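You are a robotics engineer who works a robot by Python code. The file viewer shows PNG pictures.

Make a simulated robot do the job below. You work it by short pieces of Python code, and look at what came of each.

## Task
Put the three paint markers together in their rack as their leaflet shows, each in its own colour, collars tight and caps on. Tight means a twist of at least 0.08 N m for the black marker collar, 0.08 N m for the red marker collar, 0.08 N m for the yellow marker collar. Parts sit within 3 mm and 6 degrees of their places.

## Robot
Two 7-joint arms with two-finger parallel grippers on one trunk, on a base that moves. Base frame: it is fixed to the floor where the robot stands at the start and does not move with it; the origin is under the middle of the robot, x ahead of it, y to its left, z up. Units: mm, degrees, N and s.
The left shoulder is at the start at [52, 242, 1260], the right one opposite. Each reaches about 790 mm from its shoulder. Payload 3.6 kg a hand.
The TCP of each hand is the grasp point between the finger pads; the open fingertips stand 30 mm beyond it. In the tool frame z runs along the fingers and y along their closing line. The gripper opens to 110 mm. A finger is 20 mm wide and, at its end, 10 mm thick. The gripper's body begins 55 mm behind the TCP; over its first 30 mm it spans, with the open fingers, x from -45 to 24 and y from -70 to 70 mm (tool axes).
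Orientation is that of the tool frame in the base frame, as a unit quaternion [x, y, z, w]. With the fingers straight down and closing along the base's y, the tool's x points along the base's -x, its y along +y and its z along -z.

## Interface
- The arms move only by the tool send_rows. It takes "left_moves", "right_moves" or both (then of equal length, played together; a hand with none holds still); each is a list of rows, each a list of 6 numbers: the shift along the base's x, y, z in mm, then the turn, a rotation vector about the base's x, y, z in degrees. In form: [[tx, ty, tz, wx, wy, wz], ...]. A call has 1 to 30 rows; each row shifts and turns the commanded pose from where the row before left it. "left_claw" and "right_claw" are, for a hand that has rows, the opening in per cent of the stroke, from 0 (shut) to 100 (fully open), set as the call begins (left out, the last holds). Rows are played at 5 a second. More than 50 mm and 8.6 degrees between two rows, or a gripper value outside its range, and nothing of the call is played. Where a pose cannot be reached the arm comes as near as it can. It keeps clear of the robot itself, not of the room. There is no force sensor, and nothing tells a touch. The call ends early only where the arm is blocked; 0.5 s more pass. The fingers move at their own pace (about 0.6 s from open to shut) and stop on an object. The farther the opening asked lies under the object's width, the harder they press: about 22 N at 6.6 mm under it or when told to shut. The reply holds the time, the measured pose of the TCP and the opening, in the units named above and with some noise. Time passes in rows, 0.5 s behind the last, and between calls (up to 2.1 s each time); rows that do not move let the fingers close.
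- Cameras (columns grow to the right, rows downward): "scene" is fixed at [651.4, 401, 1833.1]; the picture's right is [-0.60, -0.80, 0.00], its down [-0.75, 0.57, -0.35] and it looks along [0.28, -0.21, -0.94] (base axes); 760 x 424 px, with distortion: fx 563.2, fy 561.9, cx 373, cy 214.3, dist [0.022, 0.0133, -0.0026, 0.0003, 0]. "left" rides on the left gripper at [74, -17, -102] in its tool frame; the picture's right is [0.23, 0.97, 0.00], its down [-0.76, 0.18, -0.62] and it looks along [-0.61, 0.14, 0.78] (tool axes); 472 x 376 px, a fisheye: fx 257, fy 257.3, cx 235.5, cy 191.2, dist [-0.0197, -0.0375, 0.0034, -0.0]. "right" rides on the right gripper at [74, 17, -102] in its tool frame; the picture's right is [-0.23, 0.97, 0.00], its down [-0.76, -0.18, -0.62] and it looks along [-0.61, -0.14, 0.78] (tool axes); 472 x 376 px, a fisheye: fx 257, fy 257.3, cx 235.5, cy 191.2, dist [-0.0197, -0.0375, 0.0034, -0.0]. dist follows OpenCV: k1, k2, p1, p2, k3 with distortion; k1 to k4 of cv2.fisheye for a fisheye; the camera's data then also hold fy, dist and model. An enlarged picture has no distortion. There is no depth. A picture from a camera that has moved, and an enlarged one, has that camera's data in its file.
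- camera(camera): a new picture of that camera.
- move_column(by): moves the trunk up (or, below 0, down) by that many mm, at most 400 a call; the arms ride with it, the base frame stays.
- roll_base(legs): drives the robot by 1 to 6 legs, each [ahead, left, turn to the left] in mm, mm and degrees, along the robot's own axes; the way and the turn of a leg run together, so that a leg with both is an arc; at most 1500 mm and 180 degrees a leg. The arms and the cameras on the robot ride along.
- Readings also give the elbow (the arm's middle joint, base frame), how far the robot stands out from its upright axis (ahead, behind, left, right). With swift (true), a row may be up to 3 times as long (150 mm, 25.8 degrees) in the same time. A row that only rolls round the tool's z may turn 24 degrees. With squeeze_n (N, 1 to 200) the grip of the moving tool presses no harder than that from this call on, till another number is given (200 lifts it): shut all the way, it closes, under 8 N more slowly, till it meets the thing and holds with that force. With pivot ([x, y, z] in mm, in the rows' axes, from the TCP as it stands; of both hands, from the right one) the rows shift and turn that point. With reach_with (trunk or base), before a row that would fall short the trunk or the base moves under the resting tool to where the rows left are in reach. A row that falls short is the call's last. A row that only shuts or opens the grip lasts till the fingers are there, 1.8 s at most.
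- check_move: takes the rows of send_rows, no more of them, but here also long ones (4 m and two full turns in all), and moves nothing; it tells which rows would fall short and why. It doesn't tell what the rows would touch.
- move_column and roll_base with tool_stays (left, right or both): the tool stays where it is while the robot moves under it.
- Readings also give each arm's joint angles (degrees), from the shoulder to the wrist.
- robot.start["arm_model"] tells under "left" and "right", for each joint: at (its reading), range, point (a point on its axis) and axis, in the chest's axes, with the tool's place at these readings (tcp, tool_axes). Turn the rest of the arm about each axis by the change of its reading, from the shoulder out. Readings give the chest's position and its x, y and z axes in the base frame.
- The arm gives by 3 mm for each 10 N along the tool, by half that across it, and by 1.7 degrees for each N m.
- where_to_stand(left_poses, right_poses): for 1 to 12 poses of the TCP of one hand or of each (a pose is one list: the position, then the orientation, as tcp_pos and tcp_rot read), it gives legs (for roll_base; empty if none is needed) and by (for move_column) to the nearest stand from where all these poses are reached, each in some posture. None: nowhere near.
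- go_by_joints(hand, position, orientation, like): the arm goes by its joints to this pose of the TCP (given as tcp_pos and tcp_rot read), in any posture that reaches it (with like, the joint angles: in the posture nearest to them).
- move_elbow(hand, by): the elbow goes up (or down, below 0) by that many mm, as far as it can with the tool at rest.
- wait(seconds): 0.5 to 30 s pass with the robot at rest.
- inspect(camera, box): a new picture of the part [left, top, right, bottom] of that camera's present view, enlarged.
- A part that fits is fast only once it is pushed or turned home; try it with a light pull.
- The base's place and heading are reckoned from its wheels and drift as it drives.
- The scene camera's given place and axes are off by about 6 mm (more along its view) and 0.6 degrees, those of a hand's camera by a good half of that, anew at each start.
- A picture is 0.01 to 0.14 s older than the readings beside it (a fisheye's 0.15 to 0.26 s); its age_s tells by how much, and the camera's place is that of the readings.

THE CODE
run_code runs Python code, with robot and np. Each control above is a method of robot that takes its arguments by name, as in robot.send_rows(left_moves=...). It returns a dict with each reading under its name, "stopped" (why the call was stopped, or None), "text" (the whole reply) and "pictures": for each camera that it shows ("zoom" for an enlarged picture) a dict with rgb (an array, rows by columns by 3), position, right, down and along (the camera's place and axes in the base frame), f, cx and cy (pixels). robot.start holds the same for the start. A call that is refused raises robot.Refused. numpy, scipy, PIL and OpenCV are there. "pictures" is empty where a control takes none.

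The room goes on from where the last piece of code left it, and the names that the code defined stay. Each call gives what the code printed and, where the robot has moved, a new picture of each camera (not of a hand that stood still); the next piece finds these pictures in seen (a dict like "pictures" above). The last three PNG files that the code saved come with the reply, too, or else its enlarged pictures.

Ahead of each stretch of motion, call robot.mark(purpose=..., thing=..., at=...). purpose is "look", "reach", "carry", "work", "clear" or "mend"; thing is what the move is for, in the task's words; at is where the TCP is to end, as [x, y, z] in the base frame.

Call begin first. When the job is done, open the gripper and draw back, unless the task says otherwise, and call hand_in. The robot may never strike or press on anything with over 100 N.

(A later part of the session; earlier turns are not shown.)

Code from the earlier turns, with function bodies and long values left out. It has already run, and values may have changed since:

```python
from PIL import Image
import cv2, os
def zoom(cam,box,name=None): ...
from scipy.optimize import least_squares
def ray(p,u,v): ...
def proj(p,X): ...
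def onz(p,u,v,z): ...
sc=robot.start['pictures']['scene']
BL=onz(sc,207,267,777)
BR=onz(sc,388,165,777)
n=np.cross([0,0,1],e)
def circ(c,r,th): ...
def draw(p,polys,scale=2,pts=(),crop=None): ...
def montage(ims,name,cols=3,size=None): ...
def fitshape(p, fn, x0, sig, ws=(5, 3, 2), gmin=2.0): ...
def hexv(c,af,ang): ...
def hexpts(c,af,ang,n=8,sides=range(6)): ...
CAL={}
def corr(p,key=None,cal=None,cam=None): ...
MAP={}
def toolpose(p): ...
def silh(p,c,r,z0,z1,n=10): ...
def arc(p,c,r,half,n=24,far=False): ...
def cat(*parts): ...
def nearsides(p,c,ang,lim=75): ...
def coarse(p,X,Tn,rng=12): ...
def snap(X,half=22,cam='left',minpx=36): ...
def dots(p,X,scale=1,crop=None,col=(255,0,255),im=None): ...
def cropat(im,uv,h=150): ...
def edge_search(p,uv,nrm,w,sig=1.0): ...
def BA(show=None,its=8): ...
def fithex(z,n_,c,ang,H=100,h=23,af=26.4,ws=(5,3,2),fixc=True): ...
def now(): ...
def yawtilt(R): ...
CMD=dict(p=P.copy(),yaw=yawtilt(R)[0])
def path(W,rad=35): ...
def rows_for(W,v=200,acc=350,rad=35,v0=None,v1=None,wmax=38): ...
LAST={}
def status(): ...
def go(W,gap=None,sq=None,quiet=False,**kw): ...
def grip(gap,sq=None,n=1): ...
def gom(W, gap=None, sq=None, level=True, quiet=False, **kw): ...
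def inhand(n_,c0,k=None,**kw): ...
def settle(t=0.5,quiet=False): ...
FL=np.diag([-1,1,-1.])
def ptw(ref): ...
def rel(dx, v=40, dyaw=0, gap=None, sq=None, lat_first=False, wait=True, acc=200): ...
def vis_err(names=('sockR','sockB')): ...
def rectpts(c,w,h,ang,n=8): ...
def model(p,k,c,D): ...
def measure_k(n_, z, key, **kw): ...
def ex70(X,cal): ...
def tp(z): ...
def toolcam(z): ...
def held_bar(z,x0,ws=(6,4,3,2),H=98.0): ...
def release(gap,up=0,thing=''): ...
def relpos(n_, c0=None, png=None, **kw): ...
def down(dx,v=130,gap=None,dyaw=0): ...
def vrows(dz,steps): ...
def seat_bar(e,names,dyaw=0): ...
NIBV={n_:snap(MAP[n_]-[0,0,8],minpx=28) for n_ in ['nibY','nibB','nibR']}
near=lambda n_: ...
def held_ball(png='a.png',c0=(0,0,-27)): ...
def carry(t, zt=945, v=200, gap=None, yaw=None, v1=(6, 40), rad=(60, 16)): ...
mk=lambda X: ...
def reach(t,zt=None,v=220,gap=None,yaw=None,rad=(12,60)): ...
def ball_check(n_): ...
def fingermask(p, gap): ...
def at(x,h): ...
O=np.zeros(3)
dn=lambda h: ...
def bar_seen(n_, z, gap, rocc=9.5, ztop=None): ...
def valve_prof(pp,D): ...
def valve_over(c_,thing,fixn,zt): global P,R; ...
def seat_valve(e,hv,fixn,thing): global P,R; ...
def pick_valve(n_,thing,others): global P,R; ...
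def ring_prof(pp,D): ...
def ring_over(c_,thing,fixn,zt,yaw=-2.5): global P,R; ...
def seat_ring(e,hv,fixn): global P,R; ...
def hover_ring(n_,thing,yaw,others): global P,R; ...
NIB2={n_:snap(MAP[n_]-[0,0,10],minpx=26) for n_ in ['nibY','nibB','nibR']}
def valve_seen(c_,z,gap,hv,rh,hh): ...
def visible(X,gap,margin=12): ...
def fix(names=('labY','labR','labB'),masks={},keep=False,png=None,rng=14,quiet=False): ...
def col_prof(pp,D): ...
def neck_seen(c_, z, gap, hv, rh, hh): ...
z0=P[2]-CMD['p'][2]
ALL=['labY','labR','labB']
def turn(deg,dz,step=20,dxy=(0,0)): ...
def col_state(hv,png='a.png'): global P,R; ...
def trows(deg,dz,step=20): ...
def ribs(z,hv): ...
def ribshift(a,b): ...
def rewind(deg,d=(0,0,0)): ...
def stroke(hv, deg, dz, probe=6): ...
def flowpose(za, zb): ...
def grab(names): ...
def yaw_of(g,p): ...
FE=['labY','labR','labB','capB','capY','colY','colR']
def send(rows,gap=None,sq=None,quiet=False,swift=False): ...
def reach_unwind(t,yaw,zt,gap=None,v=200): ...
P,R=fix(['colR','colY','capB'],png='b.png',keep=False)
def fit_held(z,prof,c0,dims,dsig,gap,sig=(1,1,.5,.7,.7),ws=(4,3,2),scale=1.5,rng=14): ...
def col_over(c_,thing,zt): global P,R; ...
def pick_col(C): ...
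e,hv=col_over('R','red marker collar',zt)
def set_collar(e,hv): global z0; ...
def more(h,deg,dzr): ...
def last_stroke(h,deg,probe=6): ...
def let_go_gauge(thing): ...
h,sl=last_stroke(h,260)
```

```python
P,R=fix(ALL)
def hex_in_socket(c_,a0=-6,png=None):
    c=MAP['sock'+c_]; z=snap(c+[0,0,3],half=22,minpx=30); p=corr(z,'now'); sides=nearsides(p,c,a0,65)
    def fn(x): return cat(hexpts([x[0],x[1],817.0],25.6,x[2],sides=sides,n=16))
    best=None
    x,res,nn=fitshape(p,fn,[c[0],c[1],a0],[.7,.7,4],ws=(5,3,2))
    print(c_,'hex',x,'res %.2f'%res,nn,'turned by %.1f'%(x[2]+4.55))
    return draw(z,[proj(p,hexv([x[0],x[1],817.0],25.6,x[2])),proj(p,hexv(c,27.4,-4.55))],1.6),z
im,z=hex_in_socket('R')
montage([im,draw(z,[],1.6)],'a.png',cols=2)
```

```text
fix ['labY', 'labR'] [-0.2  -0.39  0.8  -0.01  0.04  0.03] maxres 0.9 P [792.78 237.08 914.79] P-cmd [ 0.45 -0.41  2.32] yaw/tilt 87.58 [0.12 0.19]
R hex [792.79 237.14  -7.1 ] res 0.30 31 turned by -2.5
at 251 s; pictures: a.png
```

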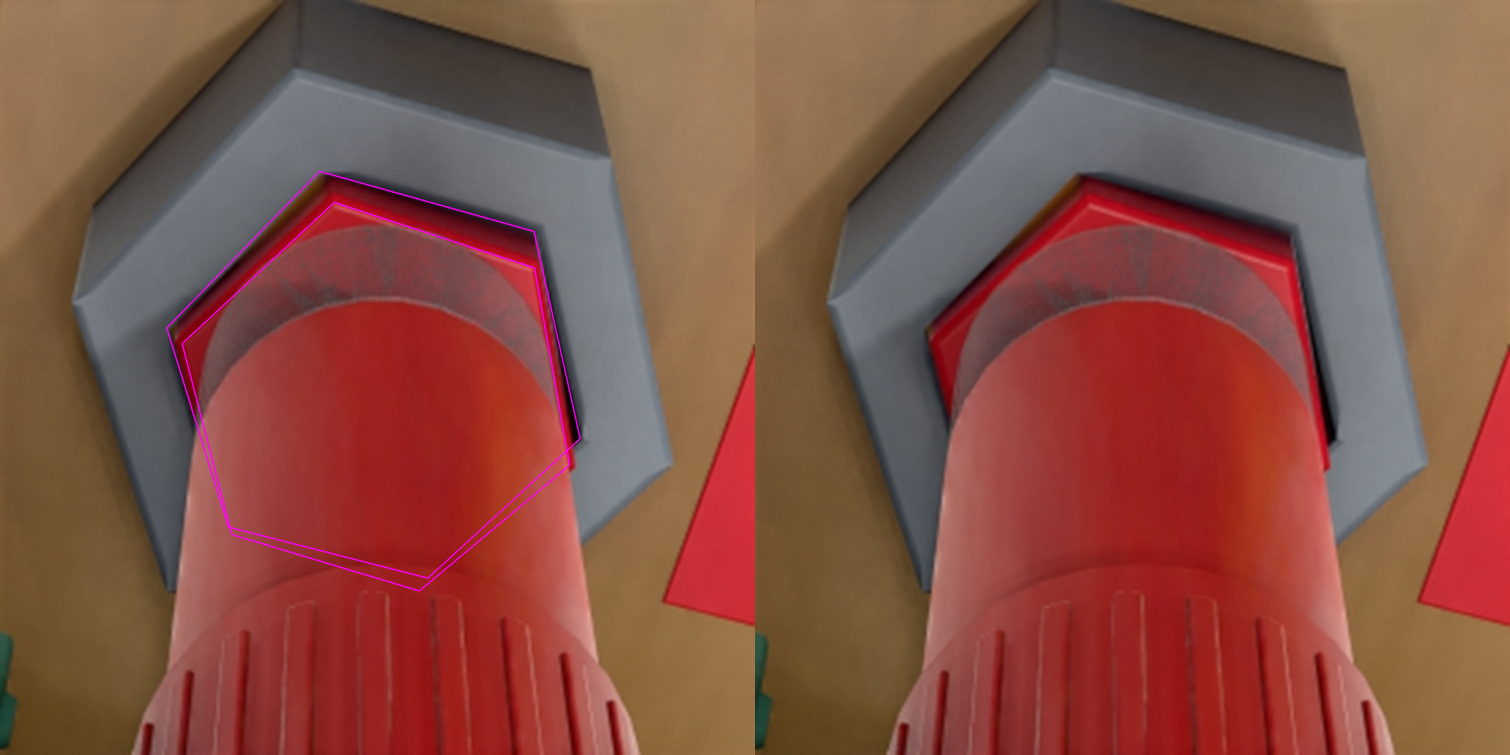

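```python
b=MAP['colY']; robot.mark(purpose='reach',thing='yellow marker collar',at=[b[0],b[1],830.5])
reach_unwind([b[0]-0.2,b[1]+0.3,875],39,975)
P,R=fix(['colY','capB','capY'],png='b.png',keep=False)
m=measure_k('colY',snap(b),'now',free=0.3); print(m['C'],m['d'],m['res'])
assert np.linalg.norm(m['d'])<1.2 and m['res']<0.4 and np.abs(CAL['now'][:3]).max()<2.5
zt=pick_col(m['C']); print(zt)
def col_over(c_,thing,zt,off=(0,0)):
    global P,R
    b=MAP['bars'+c_]; robot.mark(purpose='carry',thing=thing,at=[b[0],b[1],921])
    carry([b[0]+off[0],b[1]+off[1],944.5],zt=978,rad=(60,20))
    P,R=fix(['labY','labR','labB'])
    zv=zoom('left',[180,85,295,215])
    hv,im=fit_held(zv,col_prof,[0,0,zt],[42.6],[.3],28,sig=(1,1,.4,1,1))
    C,X=neck_seen(c_,zv,28,hv,14.8,42.6); Image.fromarray(dots(corr(zv,'now'),X,1.5,col=(0,255,255),im=im)).save('a.png')
    e=C-(P+R@FL@at(hv,42.8)); print('e',e); return e,hv
e,hv=col_over('Y','yellow marker collar',zt,(-0.3,0.3)); status()
```

```text
19 [17.43 12.55 34.94  0.    0.   19.63] every row is in reach
fix ['colY'] [ 0.19  0.16  0.13  0.01 -0.02 -0.  ] maxres 0.0 P [1001.99  388.03  876.33] P-cmd [-0.18 -0.57  1.33] yaw/tilt 38.69 [0.19 0.  ]
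[1002.37  388.3   834.  ] [-0. -0.  0.] 0.1319555584893154
t 257.5 P [1002.37  388.42  830.58] P-cmd [-0.18 -0.45  1.1 ] yaw 38.71 (-0.29) tilt [0.21 0.17] gap 27.6 j7 87.2 read-P [-1.17  0.08  1.62]
3.1270369942062644
fix ['labY', 'labR', 'labB'] [ 0.43  0.04  0.77  0.1  -0.06  0.  ] maxres 0.5 P [787.19 168.49 947.87] P-cmd [0.21 0.42 3.37] yaw/tilt 38.76 [0.26 0.2 ]
held [-0.09 -0.18  2.78  0.03  0.36 42.45] res 0.19 n 183/188
barrel [787.43 167.7  890.01] d [ 0.15 -0.07] res 0.25 n 97/98
e [  0.56  -0.62 -17.85]
t 261.4 P [786.66 168.26 946.95] P-cmd [-0.33  0.19  2.45] yaw 38.76 (-0.24) tilt [0.15 0.26] gap 27.6 j7 161.3 read-P [-0.66 -0.26  0.45]
at 261 s; pictures: scene, left, b.png, a.png
```

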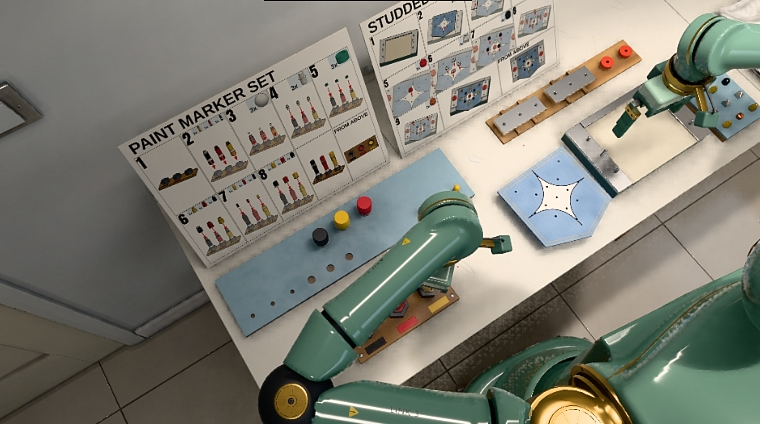

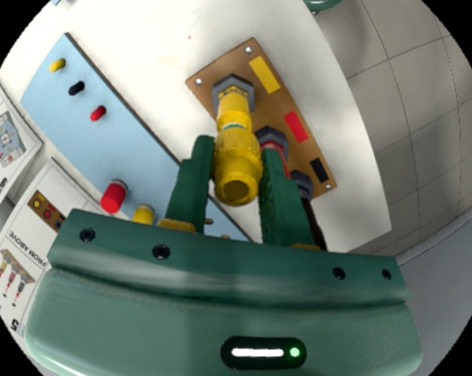

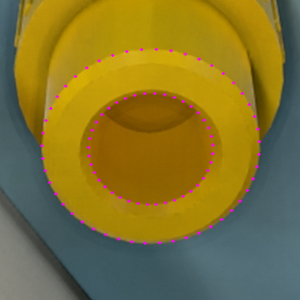

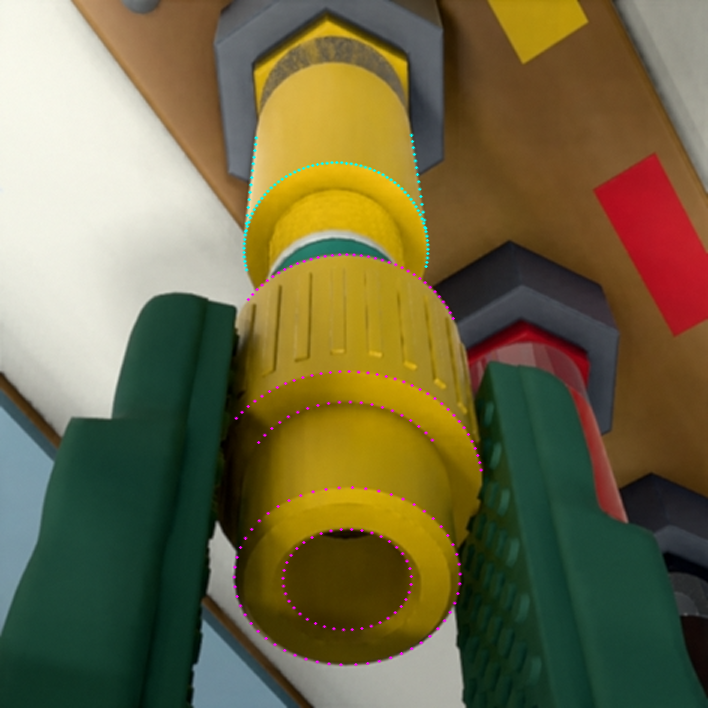

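```python
h=set_collar(e,hv)
print(robot.check_move(left_moves=trows(-324,-1.4,22))['text'])
robot.mark(purpose='work',thing='yellow marker collar',at=[787.5,167.7,915])
turn(-324,-1.4,step=22); settle(quiet=True)
h,zv=col_state(h)
```

```text
fix ['labY', 'labR', 'labB'] [-0.02 -0.1   0.39  0.03 -0.    0.01] maxres 0.3 P [787.9  167.19 922.53] P-cmd [ 0.36 -0.26  5.58] yaw/tilt 38.75 [0.23 0.12]
held [-0.04 -0.19  2.78  0.03  0.35 42.57] res 0.22 n 183/188
give 2.21 foot [787.68 167.03 882.52] j7 159.5
every row is in reach
fix ['labY', 'labB'] [ 0.35  0.44  0.34  0.11 -0.04  0.04] maxres 0.3 P [787.43 167.09 920.55] P-cmd [-0.11 -0.36  5.  ] yaw/tilt 74.72 [ 0.24 -0.04]
held [-0.2  -0.19  3.22 -0.01  0.23 42.53] res 0.24 n 182/188
give 1.63 foot [787.56 166.84 880.98] j7 -146.3
at 268 s; pictures: scene, left, b.png, a.png
```

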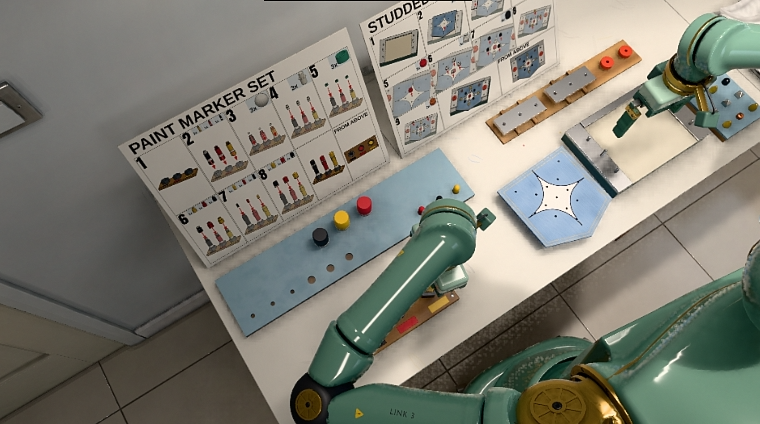

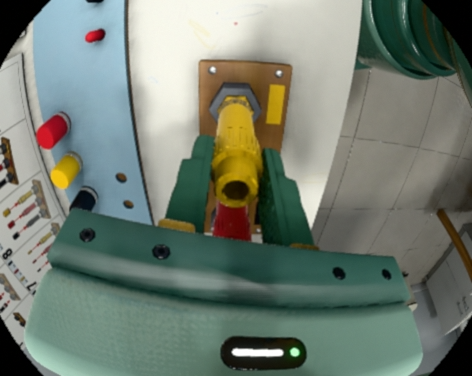

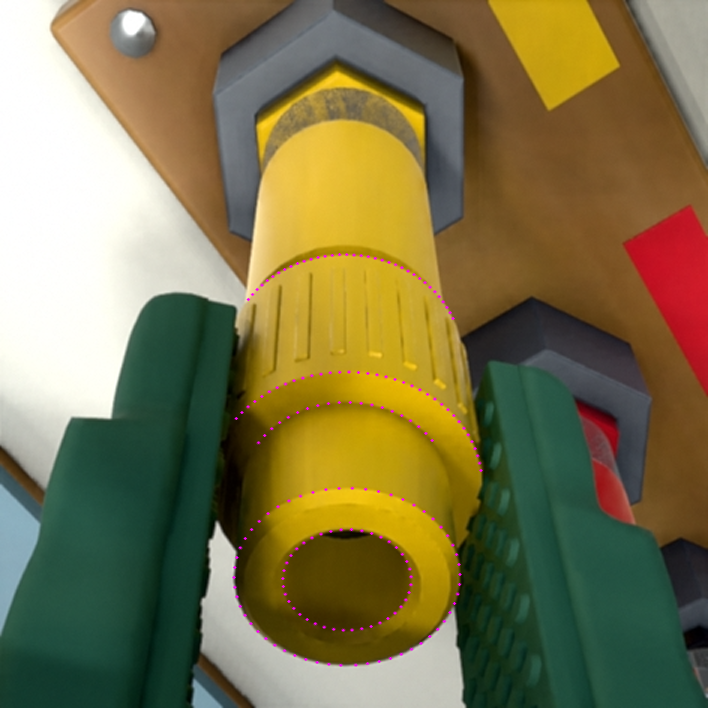

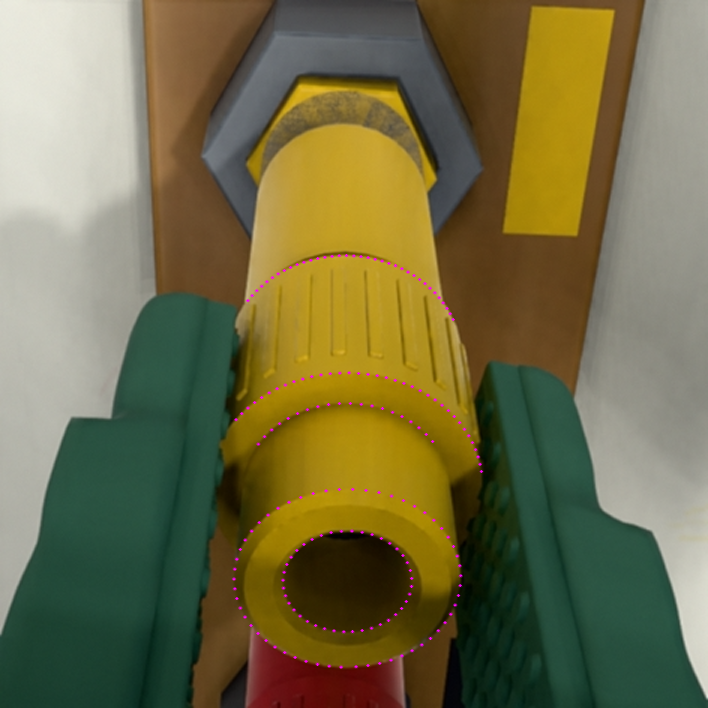

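```python
h,zv=more(h,324,1.4)
h,zv=more(h,324,0)
f=(P+R@FL@at(h,42.8))[2]; assert 876.3<f<878.4
h,sl=last_stroke(h,270)
if sl>4:
    let_go_gauge('yellow marker collar'); P,R=fix(ALL); im,z=hex_in_socket('Y'); Image.fromarray(im).save('b.png')
```

```text
fix ['labY', 'labB'] [ 0.7   0.06  0.37  0.07 -0.07 -0.  ] maxres 0.3 P [788.18 167.13 917.83] P-cmd [ 0.64 -0.33  2.68] yaw/tilt 74.69 [0.36 0.31]
held [-1.54 -0.22  4.57 -0.01 -0.18 42.58] res 0.23 n 181/188
give -0.70 foot [787.81 165.95 879.59] j7 -146.7
fix ['labY', 'labB'] [-0.46  0.43 -0.27 -0.02  0.05 -0.02] maxres 0.4 P [788.1  167.11 916.23] P-cmd [ 0.56 -0.34  2.88] yaw/tilt 74.51 [0.31 0.23]
held [-1.48 -0.22  4.59 -0.   -0.22 42.59] res 0.20 n 182/189
give -0.49 foot [787.81 165.99 878.01] j7 -148.0
fix ['labY'] [ 0.31 -0.49 -0.23 -0.06 -0.04 -0.  ] maxres 0.1 P [787.96 167.84 915.56] P-cmd [0.43 0.39 3.4 ] yaw/tilt 80.96 [0.2  0.24]
held [-0.65 -0.24  3.96 -0.01  0.34 42.57] res 0.23 n 180/188
give 0.03 foot [787.9  167.05 876.71] j7 -143.4
fix ['labY', 'labB'] [-0.25 -0.93  0.36  0.01  0.03  0.13] maxres 0.5 P [787.69 167.92 915.69] P-cmd [0.15 0.47 3.54] yaw/tilt 74.80 [-0.05 -0.02]
held [-0.62 -0.31  3.96  0.14  0.22 42.58] res 0.23 n 181/188
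give 0.17 foot [787.71 167.07 876.85] j7 -149.0
slip in last 6 deg (np.float64(5.75), np.float32(0.8257558))
['labY', 'capY'] spring back -0.01 deg = 0.01 Nm j7 -149.0 -149.0 reported -0.0014605428997356285
fix ['labY'] [-0.37 -0.56 -0.12 -0.06  0.04  0.02] maxres 0.1 P [788.14 168.07 914.63] P-cmd [0.6  0.62 2.48] yaw/tilt 74.69 [-0.11  0.02]
Y hex [787.88 167.25  -7.4 ] res 0.26 22 turned by -2.9
at 297 s; pictures: scene, left, a.png, b.png
```

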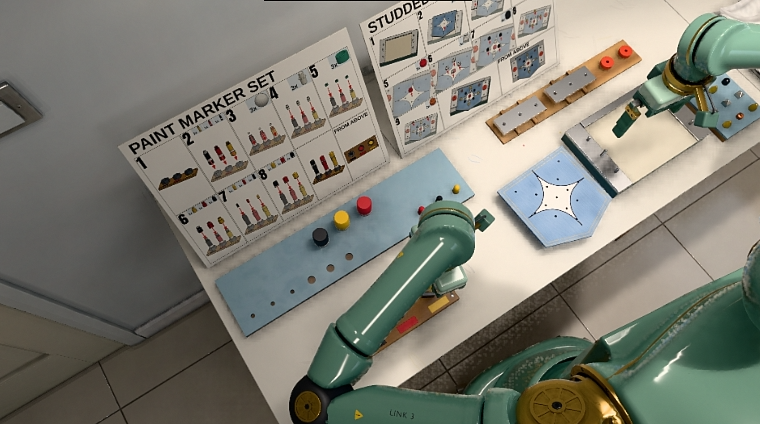

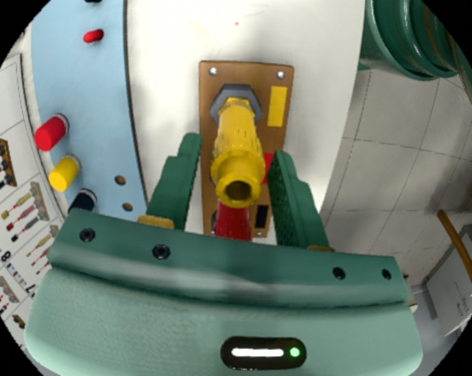

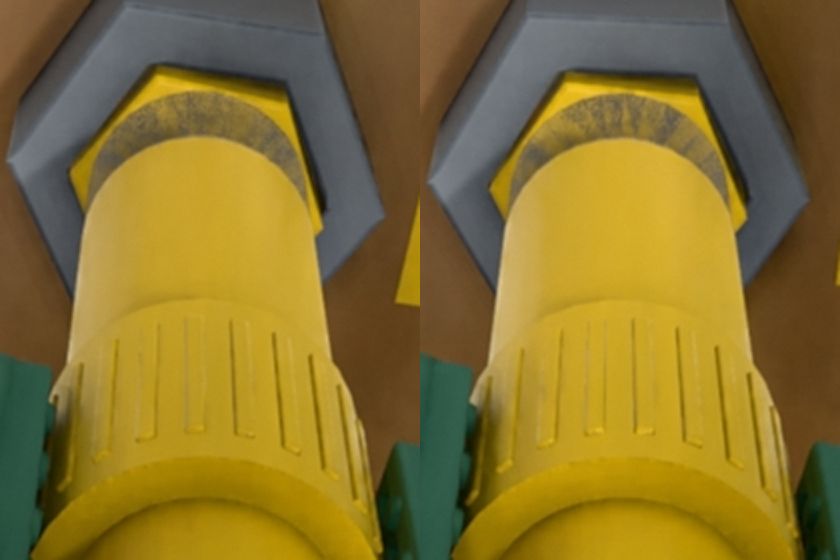

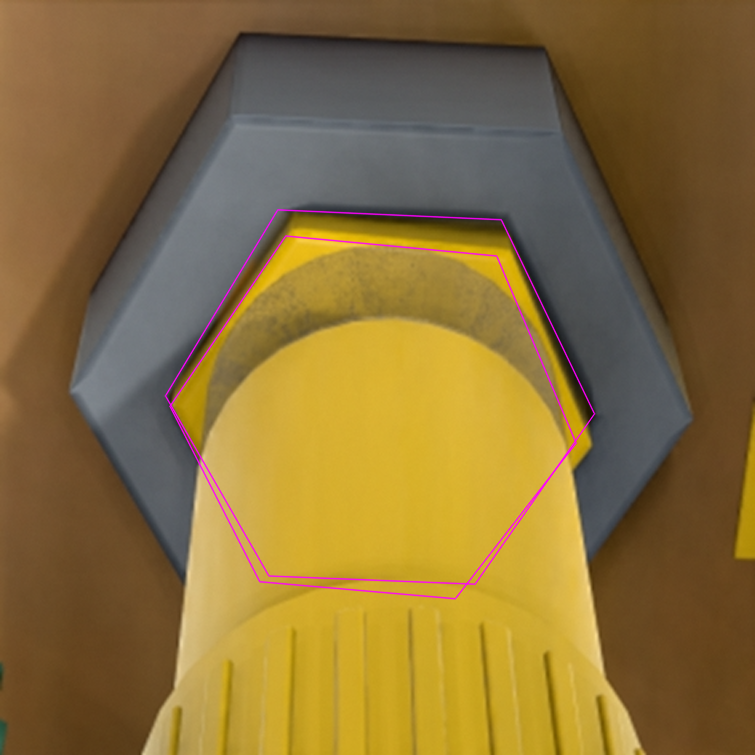

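```python
robot.mark(purpose='work',thing='yellow marker collar',at=[787.7,167.7,914.7])
FE=['labY','labR','labB','capB','capY','capR']
r=send([[0.]*6],gap=0,quiet=True); settle()
h1,z_b=col_state(np.r_[-0.6,-0.3,4.9,0,0],png=None); rb=ribs(z_b,h1); j_a=LAST['r']['left_joint angles']
send([[0,0,0,0,0,a] for a in (-2,-3,-3,-2,-1,-0.6,-0.4)],quiet=True); status(); settle()
h2,z_c=col_state(h1,png=None); print('rib slip (12 reads as -3)',ribshift(rb,ribs(z_c,h2)),j_a,LAST['r']['left_joint angles'])
let_go_gauge('yellow marker collar'); status()
montage([cv2.resize(z['rgb'][20:300,130:340],None,fx=2,fy=2,interpolation=cv2.INTER_CUBIC) for z in (z_b,z_c)],'a.png',cols=2)
```

```text
t 298.6 P [788.77 167.79 915.08] P-cmd [1.23 0.34 2.93] yaw 74.82 (-0.18) tilt [-0.08  0.22] gap 28.0 j7 -149.0 read-P [-1.17 -0.69 -0.58]
fix ['labY'] [-0.28 -0.22 -0.03 -0.03  0.03  0.01] maxres 0.1 P [788.41 167.52 915.02] P-cmd [0.87 0.07 2.86] yaw/tilt 74.84 [-0.11  0.25]
held [-0.6  -0.35  4.48  0.26 -0.   42.59] res 0.22 n 178/187
give -0.51 foot [788.24 166.83 876.7 ] j7 -149.0
t 300.3 P [787.89 167.1  914.83] P-cmd [ 0.35 -0.35  2.68] yaw 62.91 (-0.09) tilt [0.3  0.18] gap 28.0 j7 -158.9 read-P [0.41 0.   0.57]
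t 300.8 P [787.88 167.01 914.84] P-cmd [ 0.34 -0.44  2.69] yaw 62.90 (-0.10) tilt [0.31 0.19] gap 27.6 j7 -158.9 read-P [ 0.42 -0.01  0.56]
  skip labB 0.66 8
fix ['labY'] [ 0.08  0.13  0.04  0.02 -0.01 -0.  ] maxres 0.0 P [787.98 167.17 914.91] P-cmd [ 0.44 -0.28  2.75] yaw/tilt 62.90 [0.33 0.18]
held [ 0.07 -0.19  4.4   0.07  0.56 42.58] res 0.24 n 187/188
give -0.62 foot [787.83 167.01 876.51] j7 -158.9
rib slip (12 reads as -3) (np.float64(-4.5), np.float32(1.0074836)) [59.8, 55.6, -47.4, 134.9, 133.3, -141.3, -149.0] [58.9, 54.8, -46.3, 134.8, 134.9, -144.1, -158.9]
['labY', 'capR'] spring back -0.03 deg = 0.02 Nm j7 -158.9 -158.9 reported -0.006592000813924415
t 301.8 P [787.64 167.54 914.36] P-cmd [0.1  0.09 2.2 ] yaw 62.90 (-0.10) tilt [0.33 0.22] gap 41.6 j7 -158.9 read-P [ 0.36 -0.04  0.54]
at 302 s; pictures: scene, left, a.png
```

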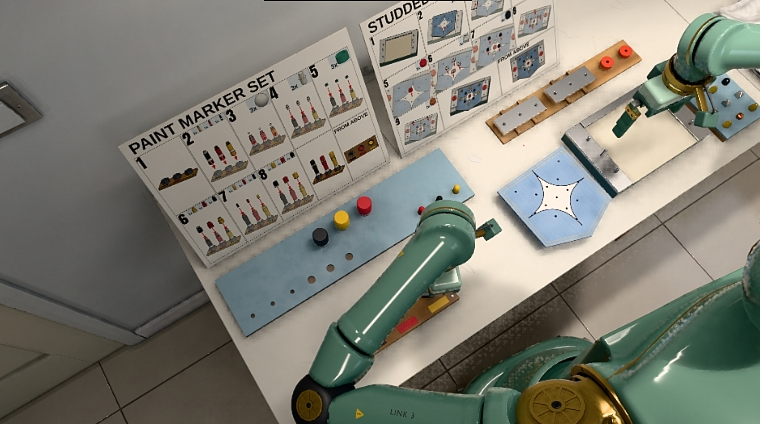

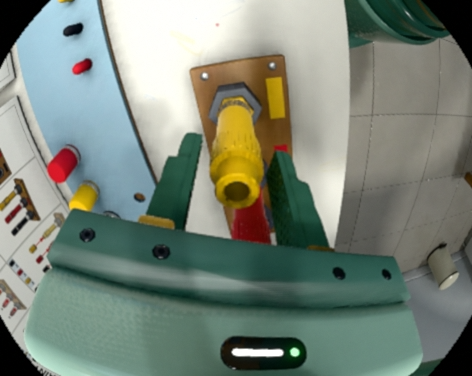

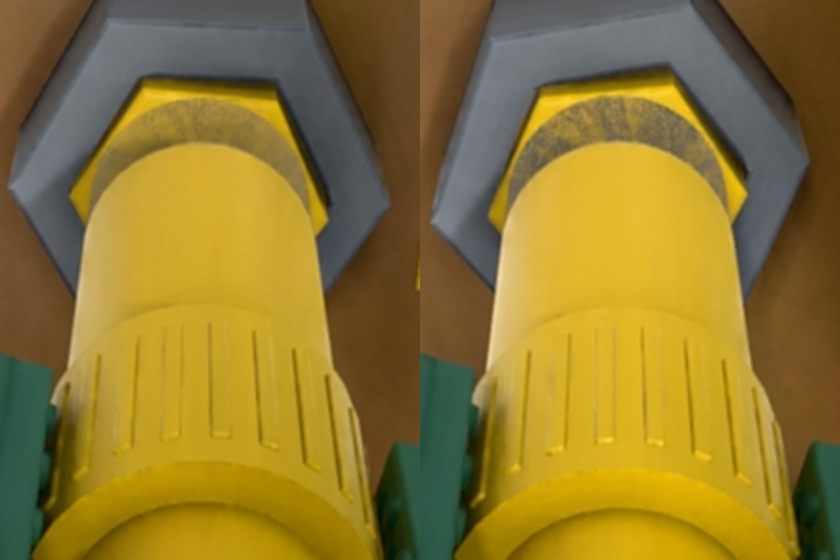

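```python
b=MAP['nibY']; print(b, MAP['nibB'], MAP['nibR']); robot.mark(purpose='reach',thing='yellow marker nib',at=[b[0],b[1],836])
p0=CMD['p']; y0=CMD['yaw']; dy=-2.5-y0; t=[b[0],b[1],855]
rows=rows_for([[p0[0],p0[1],975,y0+0.14*dy],[t[0],t[1],975,y0+0.86*dy],[t[0],t[1],t[2]+14,-2.5],[*t,-2.5]],rad=[14,50,3],v=200,wmax=100)
print(len(rows),robot.check_move(left_moves=rows[:30])['text'])
send(rows,quiet=True,swift=True); settle()
CAL['now']=np.zeros(6)
NIB3={n_:snap(MAP[n_]-[0,0,8],minpx=28) for n_ in ['nibY','nibB','nibR']}
montage([z['rgb'] for z in NIB3.values()],'a.png')
zs=zoom('scene',[345,262,450,345],'c.png')
```

```text
[905.27  -3.18 812.87] [908.28  38.98 812.87] [911.36  80.93 812.87]
19 every row is in reach
t 306.4 P [906.02  -4.41 857.39] P-cmd [ 0.75 -1.24  2.39] yaw -2.81 (-0.31) tilt [ 0.29 -0.09] gap 41.6 j7 99.3 read-P [ 0.28  1.61 -0.99]
at 306 s; pictures: scene, left, a.png, c.png
```

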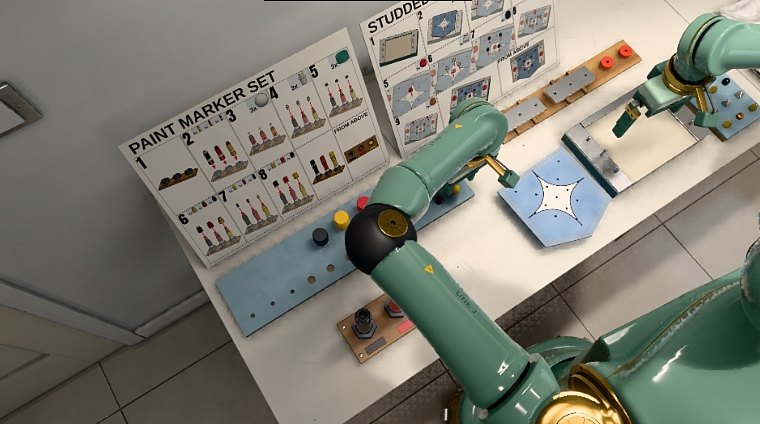

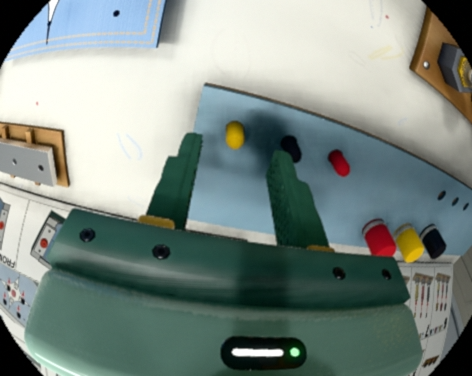

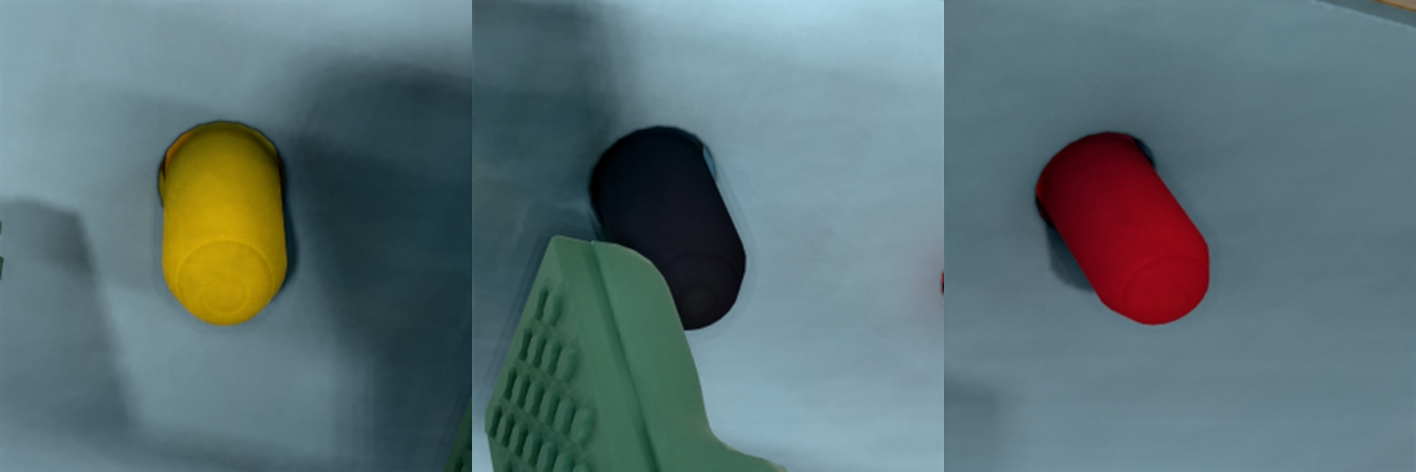

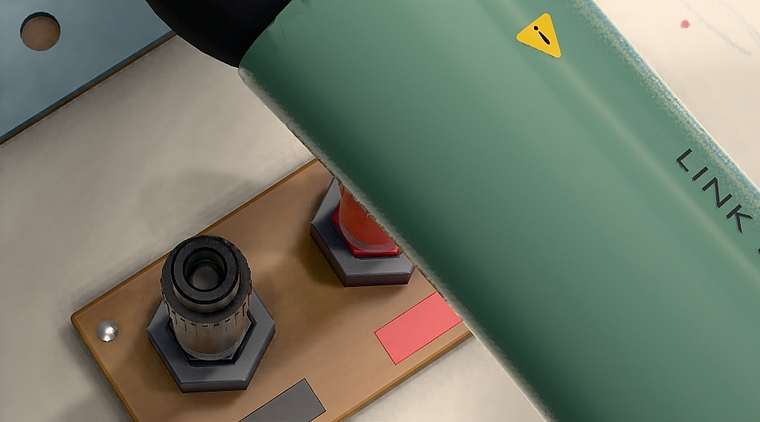

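```python
def seg_contour(z,col,uv):
    im=cv2.resize(z['rgb'],None,fx=2,fy=2,interpolation=cv2.INTER_CUBIC).astype(np.float32); s_=im.sum(-1)+20
    f={'Y':(im[...,0]+im[...,1]-2*im[...,2])/s_,'R':(2*im[...,0]-im[...,1]-im[...,2])/s_}[col]
    u,v=np.round(uv*2).astype(int); fi=np.median(f[v-8:v+8,u-8:u+8]); fo=np.median(f); m_=(f>(0.45*fi+0.55*fo)).astype(np.uint8)
    n_,lab=cv2.connectedComponents(m_); m_=(lab==lab[v,u]).astype(np.uint8)
    c=max(cv2.findContours(m_,cv2.RETR_EXTERNAL,cv2.CHAIN_APPROX_NONE)[0],key=len)[:,0].astype(float); return (c+0.5)/2-0.5
TH=np.linspace(0,2*np.pi,48,endpoint=False)
def nib_pts(c,D,zlow):
    r,h1,r2,h2,r3=D
    return np.vstack([circ([c[0],c[1],c[2]-h],rr,TH) for rr,h in [(r,c[2]-zlow),(r,h1),(r2,h2),(r3,0)]])
views=[(NIB2['nibR'],'R',0),(NIB2['nibY'],'Y',0),(NIB3['nibR'],'R',1),(NIB3['nibY'],'Y',1),(NIBV['nibR'],'R',2),(NIBV['nibY'],'Y',2)]
dat=[]
for z,c_,k in views:
    p=corr(z,None); c=MAP['nib'+c_]; ct=seg_contour(z,c_,proj(p,c-[0,0,6])[0]); ax=proj(p,c)[0]-proj(p,c-[0,0,10])[0]; a0=np.arctan2(ax[1],ax[0])
    mid=proj(p,c-[0,0,12])[0]; ct=ct[(ct-mid)@ax>-0.6*ax@ax]
    an=a0+np.radians(np.linspace(-88,88,45)); N=np.stack([np.cos(an),np.sin(an)],1); dat.append((p,c_,k,N,(ct@N.T).max(0),ct))
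def f(x):
    res=[x[10:]/0.6]
    for p,c_,k,N,hs,ct in dat:
        c=np.r_[x[6:8] if c_=='R' else x[8:10],x[5]]+x[10+3*k:13+3*k]
        res.append(((proj(p,nib_pts(c,x[:5],797))@N.T).max(0)-hs)/1.0)
    return np.concatenate(res)
so=least_squares(f,np.r_[5.7,5,4.3,2,1.5,813,MAP['nibR'][:2],MAP['nibY'][:2],np.zeros(9)],loss='soft_l1'); x=so.x; print(x,np.abs(so.fun[9:]).mean())
ims=[]
for (z,_,_),(p,c_,k,N,hs,ct) in zip(views,dat):
    c=np.r_[x[6:8] if c_=='R' else x[8:10],x[5]]+x[10+3*k:13+3*k]; ims.append(dots(p,nib_pts(c,x[:5],791))[60:380,80:400])
montage(ims,'a.png',cols=6); NIBX=x
```

```text
[  5.97   5.21   4.49   1.18   2.77 812.99 912.37  79.99 905.69  -3.74   0.09  -0.01  -0.37   0.07  -0.78  -0.25  -0.17   0.83   1.25] 0.3667733038587469
at 306 s; pictures: a.png
```

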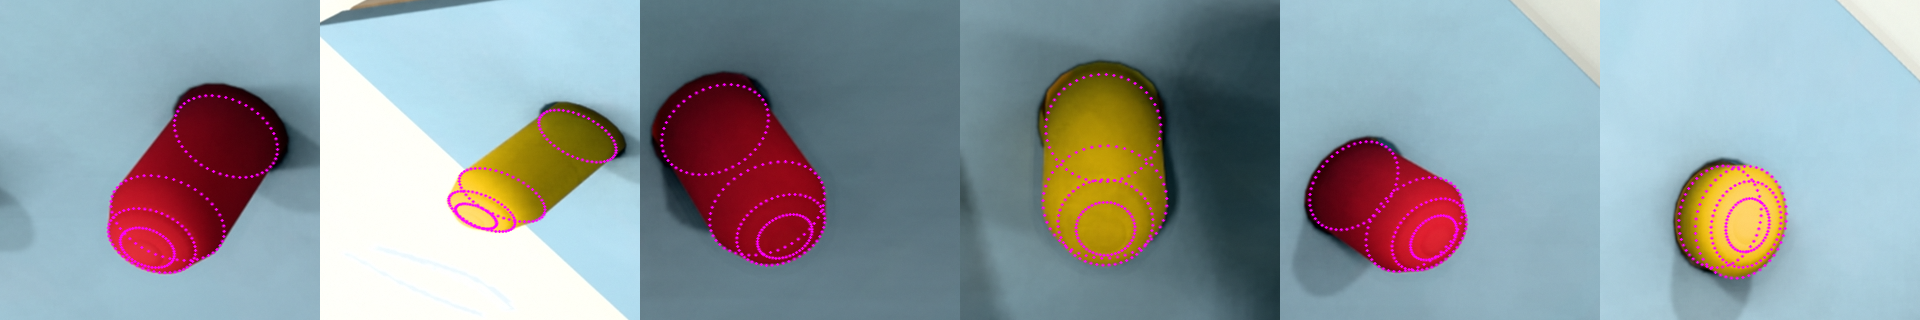

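```python
P,R,_=now(); c=np.r_[x[8:10],x[5]]+x[13:16]
down(c+[0,0,22.5]-P,v=80,gap=22)
r=grip(0,sq=200); assert 9<r['left_finger_gap']<12.5
zn0=zoom('left',[200,110,275,190],'b.png')
for c_ in 'YRB': MAP['cols'+c_]=np.r_[MAP['sock'+c_][:2]+[0.1,0.2],918.9]
b=MAP['colsY']; robot.mark(purpose='carry',thing='yellow marker nib',at=[b[0],b[1],951.5])
carry([b[0]-0.2,b[1]+0.2,974],zt=1000,rad=(70,20))
P,R=fix(ALL)
zn=zoom('left',[195,95,280,190],'a.png')
```

```text
t 308.1 P [904.12  -4.03 835.49] P-cmd [-0.89 -0.75  2.63] yaw -2.79 (-0.29) tilt [ 0.27 -0.09] gap 10.7 j7 98.8 read-P [0.88 0.13 1.31]
fix ['labY', 'labR', 'labB'] [-0.05  0.59  0.45  0.11 -0.    0.02] maxres 0.5 P [786.98 167.3  977.03] P-cmd [-0.29 -0.49  3.03] yaw/tilt -2.86 [ 0.4  -0.14]
at 311 s; pictures: scene, left, b.png, a.png
```

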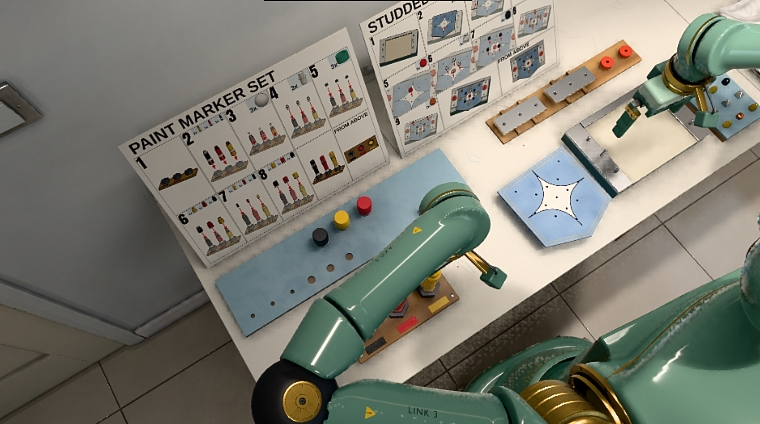

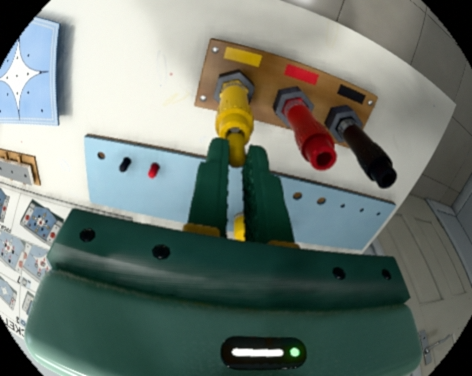

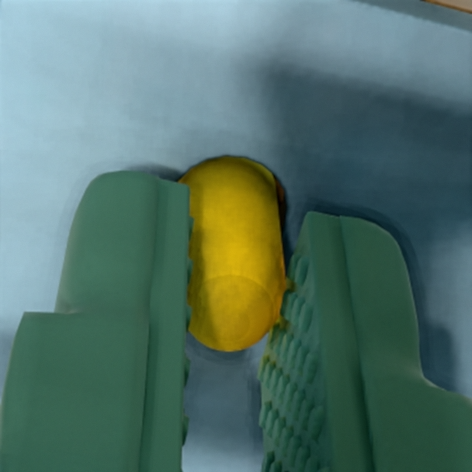

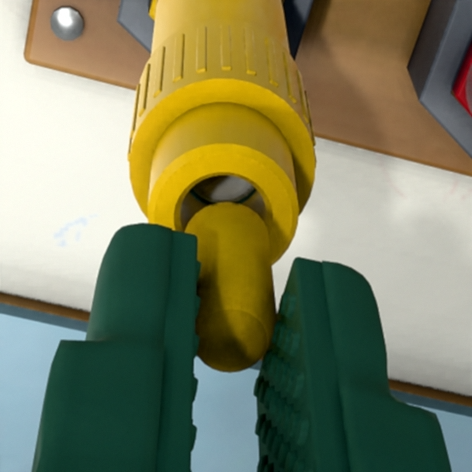

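```python
def nib_prof(pp,D):
    return cat(arc(pp,dn(1.18),4.49,65,24,far=True),silh(pp,O,5.97,-6,-D[0]+1,16),arc(pp,dn(D[0]),5.97,80,40))
def mouth_seen(c_,z,gap,hide,extra=None):
    # the collar's top; hide(X in frame F) is True where the held part covers a point
    p=corr(z,'now'); P,R=tp(z); F=R@FL; tc=toolcam(z); fm=fingermask(tc,gap); c0=MAP['cols'+c_]
    def full(x):
        c=np.array([x[0],x[1],c0[2]]); return cat(arc(p,c,6.2,110,40),arc(p,c,10.9,130,60),arc(p,c-[0,0,15.25],14.35,95,50),arc(p,c-[0,0,15.25],10.9,55,20))
    X=(full(c0)[0]-P)@F; mk=fm(X)&~hide(X,tc['position']); fn=lambda x:tuple(a[mk] for a in full(x))
    sh=coarse(p,*fn(c0),14); c1=onz(p,*(proj(p,c0)[0]+sh),c0[2])
    x,res,nn=fitshape(p,fn,c1[:2],[2,2],ws=(2.5,2,1.5)); C=np.r_[x,c0[2]]
    print('collar',C,'d',x-c0[:2],'res %.2f n %d/%d'%(res,nn,mk.sum())); return C,fn(x)[0]
def hider(hv,r,L):
    def hide(X,o):
        out=np.zeros(len(X),bool)
        for h in np.linspace(0,L,12):
            c=at(hv,h); Q=X+(o-X)*((c[2]-X[:,2])/(o[2]-X[:,2]))[:,None]; out|=(np.linalg.norm(Q[:,:2]-c[:2],axis=1)<r+0.6)&(X[:,2]<c[2])
        return out
    return hide
hv0,_=fit_held(zn0,lambda pp,D:cat(arc(pp,dn(1.18),4.49,65,24,far=True),silh(pp,O,5.97,-6,-18,16)),[0.3,0,-22.5],[0],[1],10.7,sig=(1,1,.1,.3,.3))
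hv,im=fit_held(zn,nib_prof,[0.3,0,-22.5],[26],[2],10.7,sig=(1,1,.1,.5,.1),ws=(8,5,3,2),rng=0)
C,X=mouth_seen('Y',zn,10.7,hider(hv,6,hv[5])); Image.fromarray(dots(corr(zn,'now'),X,1.5,col=(0,255,255),im=im)).save('a.png')
e=C-(P+R@FL@at(hv,hv[5])); print(e)
```

```text
held [  0.03   0.06 -22.5   -0.19  -0.04   0.  ] res 0.22 n 28/28
held [  0.02   0.18 -22.5   -0.87  -0.    27.19] res 0.13 n 64/66
collar [787.23 167.2  918.9 ] d [-0.24 -0.4 ] res 0.33 n 150/155
[ 0.12 -0.22 -8.44]
at 311 s; pictures: a.png
```

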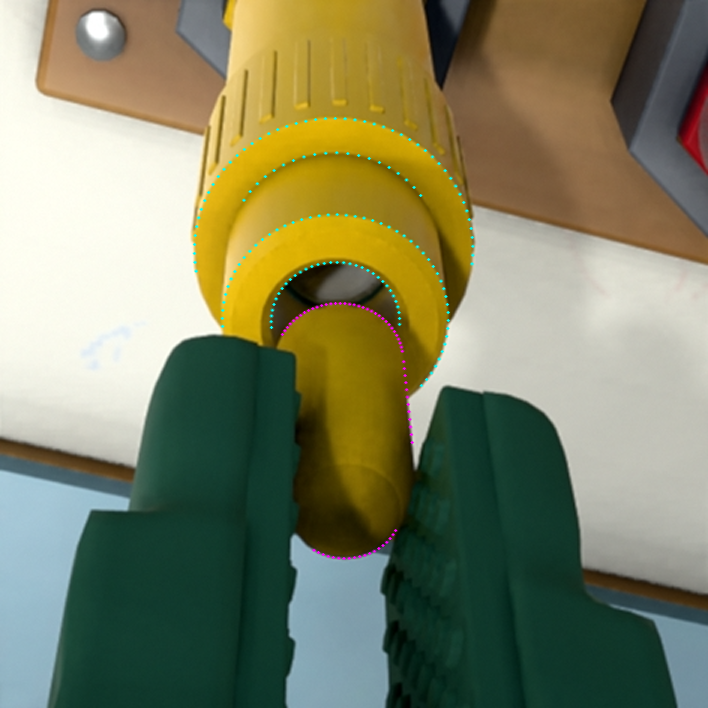

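```python
z0=P[2]-CMD['p'][2]
send([[float(e[0]),float(e[1]),-2,0,0,0]]+vrows(e[2]+2-6,[3,2.5,2,2,2]),quiet=True)
g=now()[0][2]-CMD['p'][2]-z0; print('give',g)
if g<2.2: send(vrows(-10.7-3,[3,4,3,2,1]),quiet=True)
settle(quiet=True)
P,R=fix(ALL); zn2=zoom('left',[195,95,280,190],'a.png'); print('give',P[2]-CMD['p'][2]-z0,'nib foot z',P[2]+hv[2]-27.2)
```

```text
give 0.6898779072749903
fix ['labY', 'labR', 'labB'] [ 0.41  0.17  0.14  0.02 -0.05 -0.03] maxres 0.4 P [786.77 166.69 956.17] P-cmd [-0.62 -0.88 10.31] yaw/tilt -2.89 [ 0.2  -0.45]
give 7.277519255967604 nib foot z 906.4652104623981
at 315 s; pictures: scene, left, a.png
```

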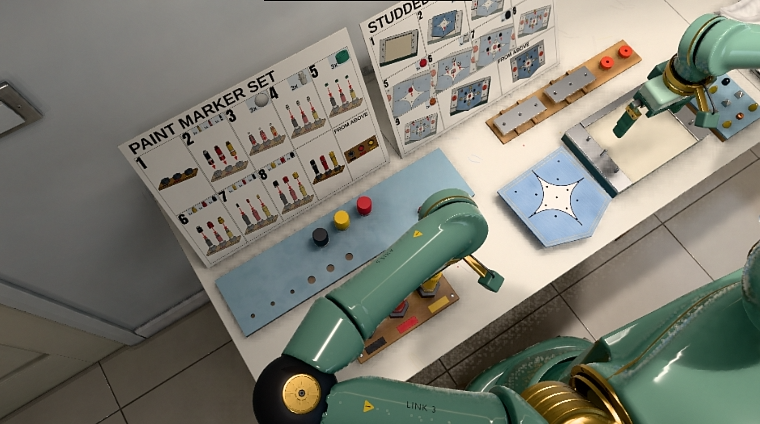

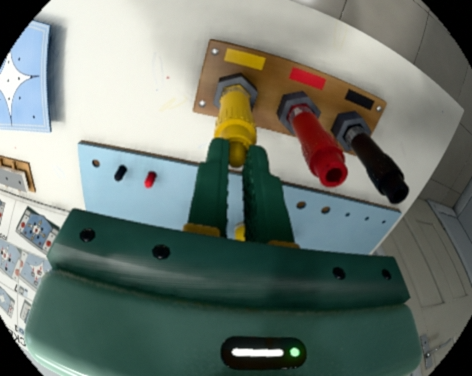

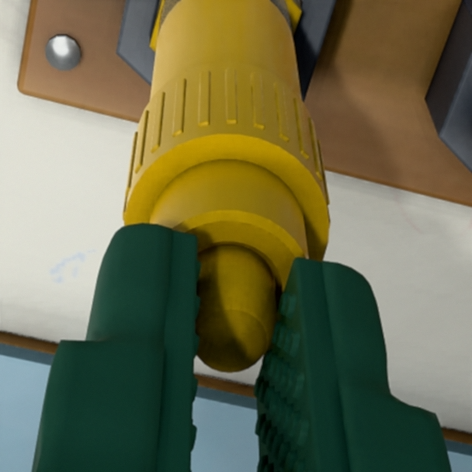

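```python
z8=zoom('scene',[268,168,322,216]); z7=zoom('scene',[232,186,286,240])
def rectify(z,ctr_uv,wmm=90,hmm=100,res=9):
    # flat view of the leaflet's plane around a picture point
    BLw=BL; up=(134.8*n+np.array([0,0,280.9])); up/=np.linalg.norm(up); ee=(BR-BL)/np.linalg.norm(BR-BL); nn=np.cross(ee,up)
    o,d_=ray(sc,*ctr_uv); C=o+d_*((BLw-o)@nn)/(d_@nn)
    a,b_=np.meshgrid(np.arange(-wmm/2,wmm/2,1/res),np.arange(hmm/2,-hmm/2,-1/res)); X=C+a.reshape(-1,1)*ee+b_.reshape(-1,1)*up
    uv=proj(z,X).astype(np.float32).reshape(*a.shape,2); im=cv2.remap(z['rgb'],uv[...,0],uv[...,1],cv2.INTER_CUBIC)
    return np.clip(255*(im/190.)**0.9,0,255).astype(np.uint8)
montage([rectify(z7,(259,213)),rectify(z8,(295,192))],'a.png',cols=2)
```

```text
at 315 s; pictures: a.png
```

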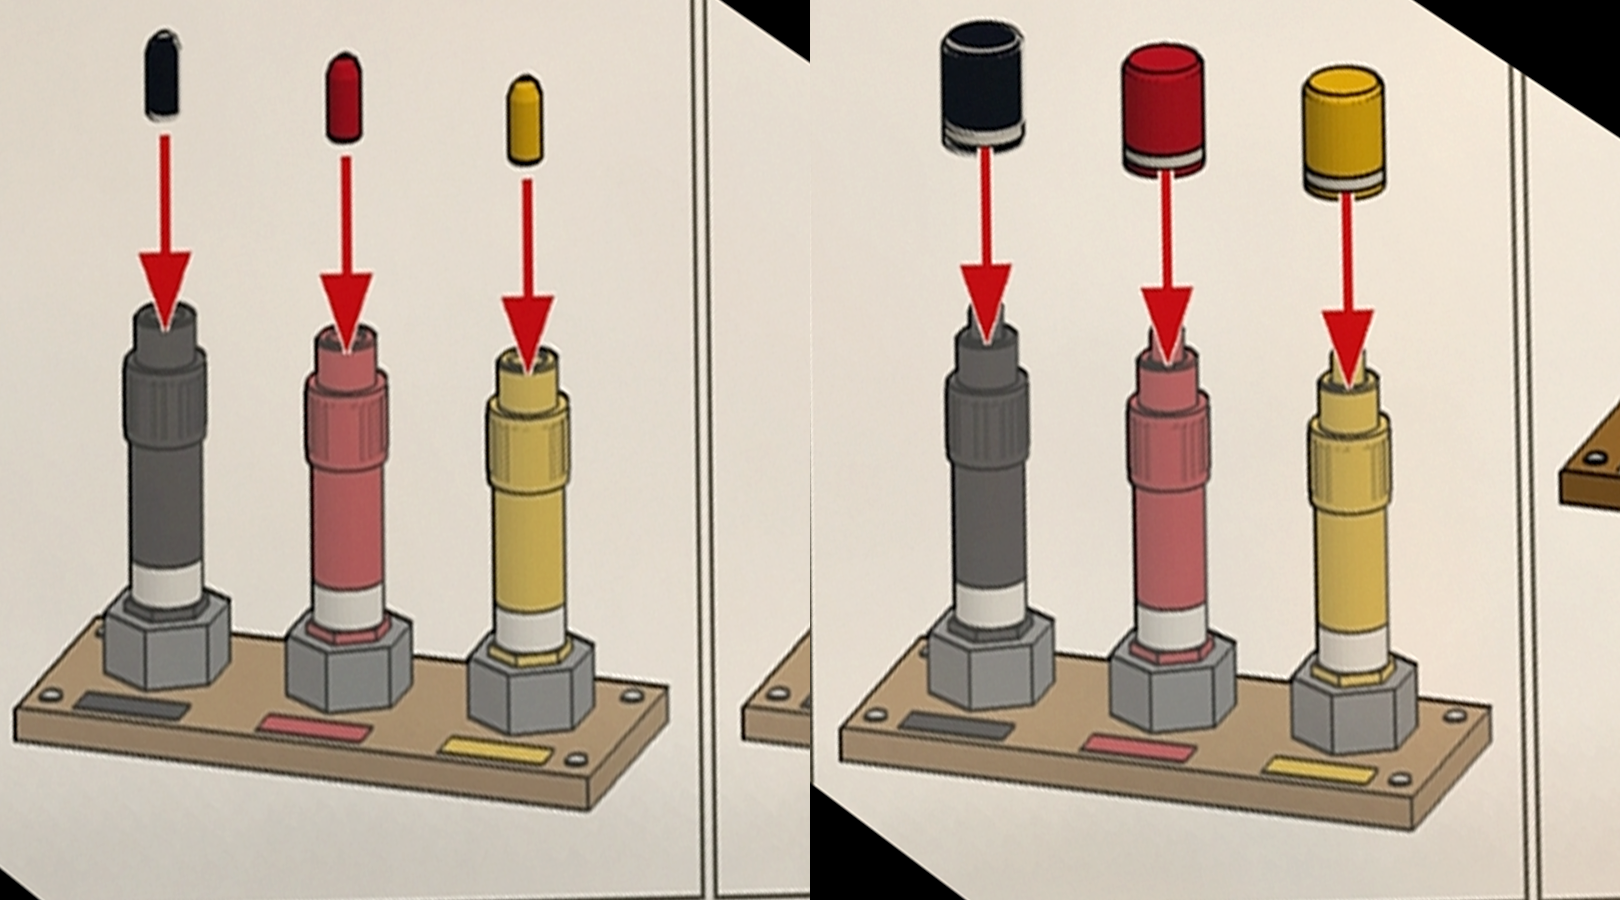

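```python
def rect2(ctr,wmm=70,hmm=56,res=14,box=26):
    z=zoom('scene',[int(ctr[0]-box),int(ctr[1]-box),int(ctr[0]+box),int(ctr[1]+box)]); im=rectify(z,ctr,wmm,hmm,res).copy()
    for y in range(0,im.shape[0],50): cv2.line(im,(0,y),(14,y),(0,0,255),1); cv2.putText(im,str(y),(16,y+4),cv2.FONT_HERSHEY_SIMPLEX,0.4,(0,0,255),1)
    return im
montage([rect2((254,202),62,62),rect2((290,181),62,62)],'a.png',cols=2)
montage([rect2((326,166),70,80,11)],'b.png',cols=1)
```

```text
at 315 s; pictures: a.png, b.png
```

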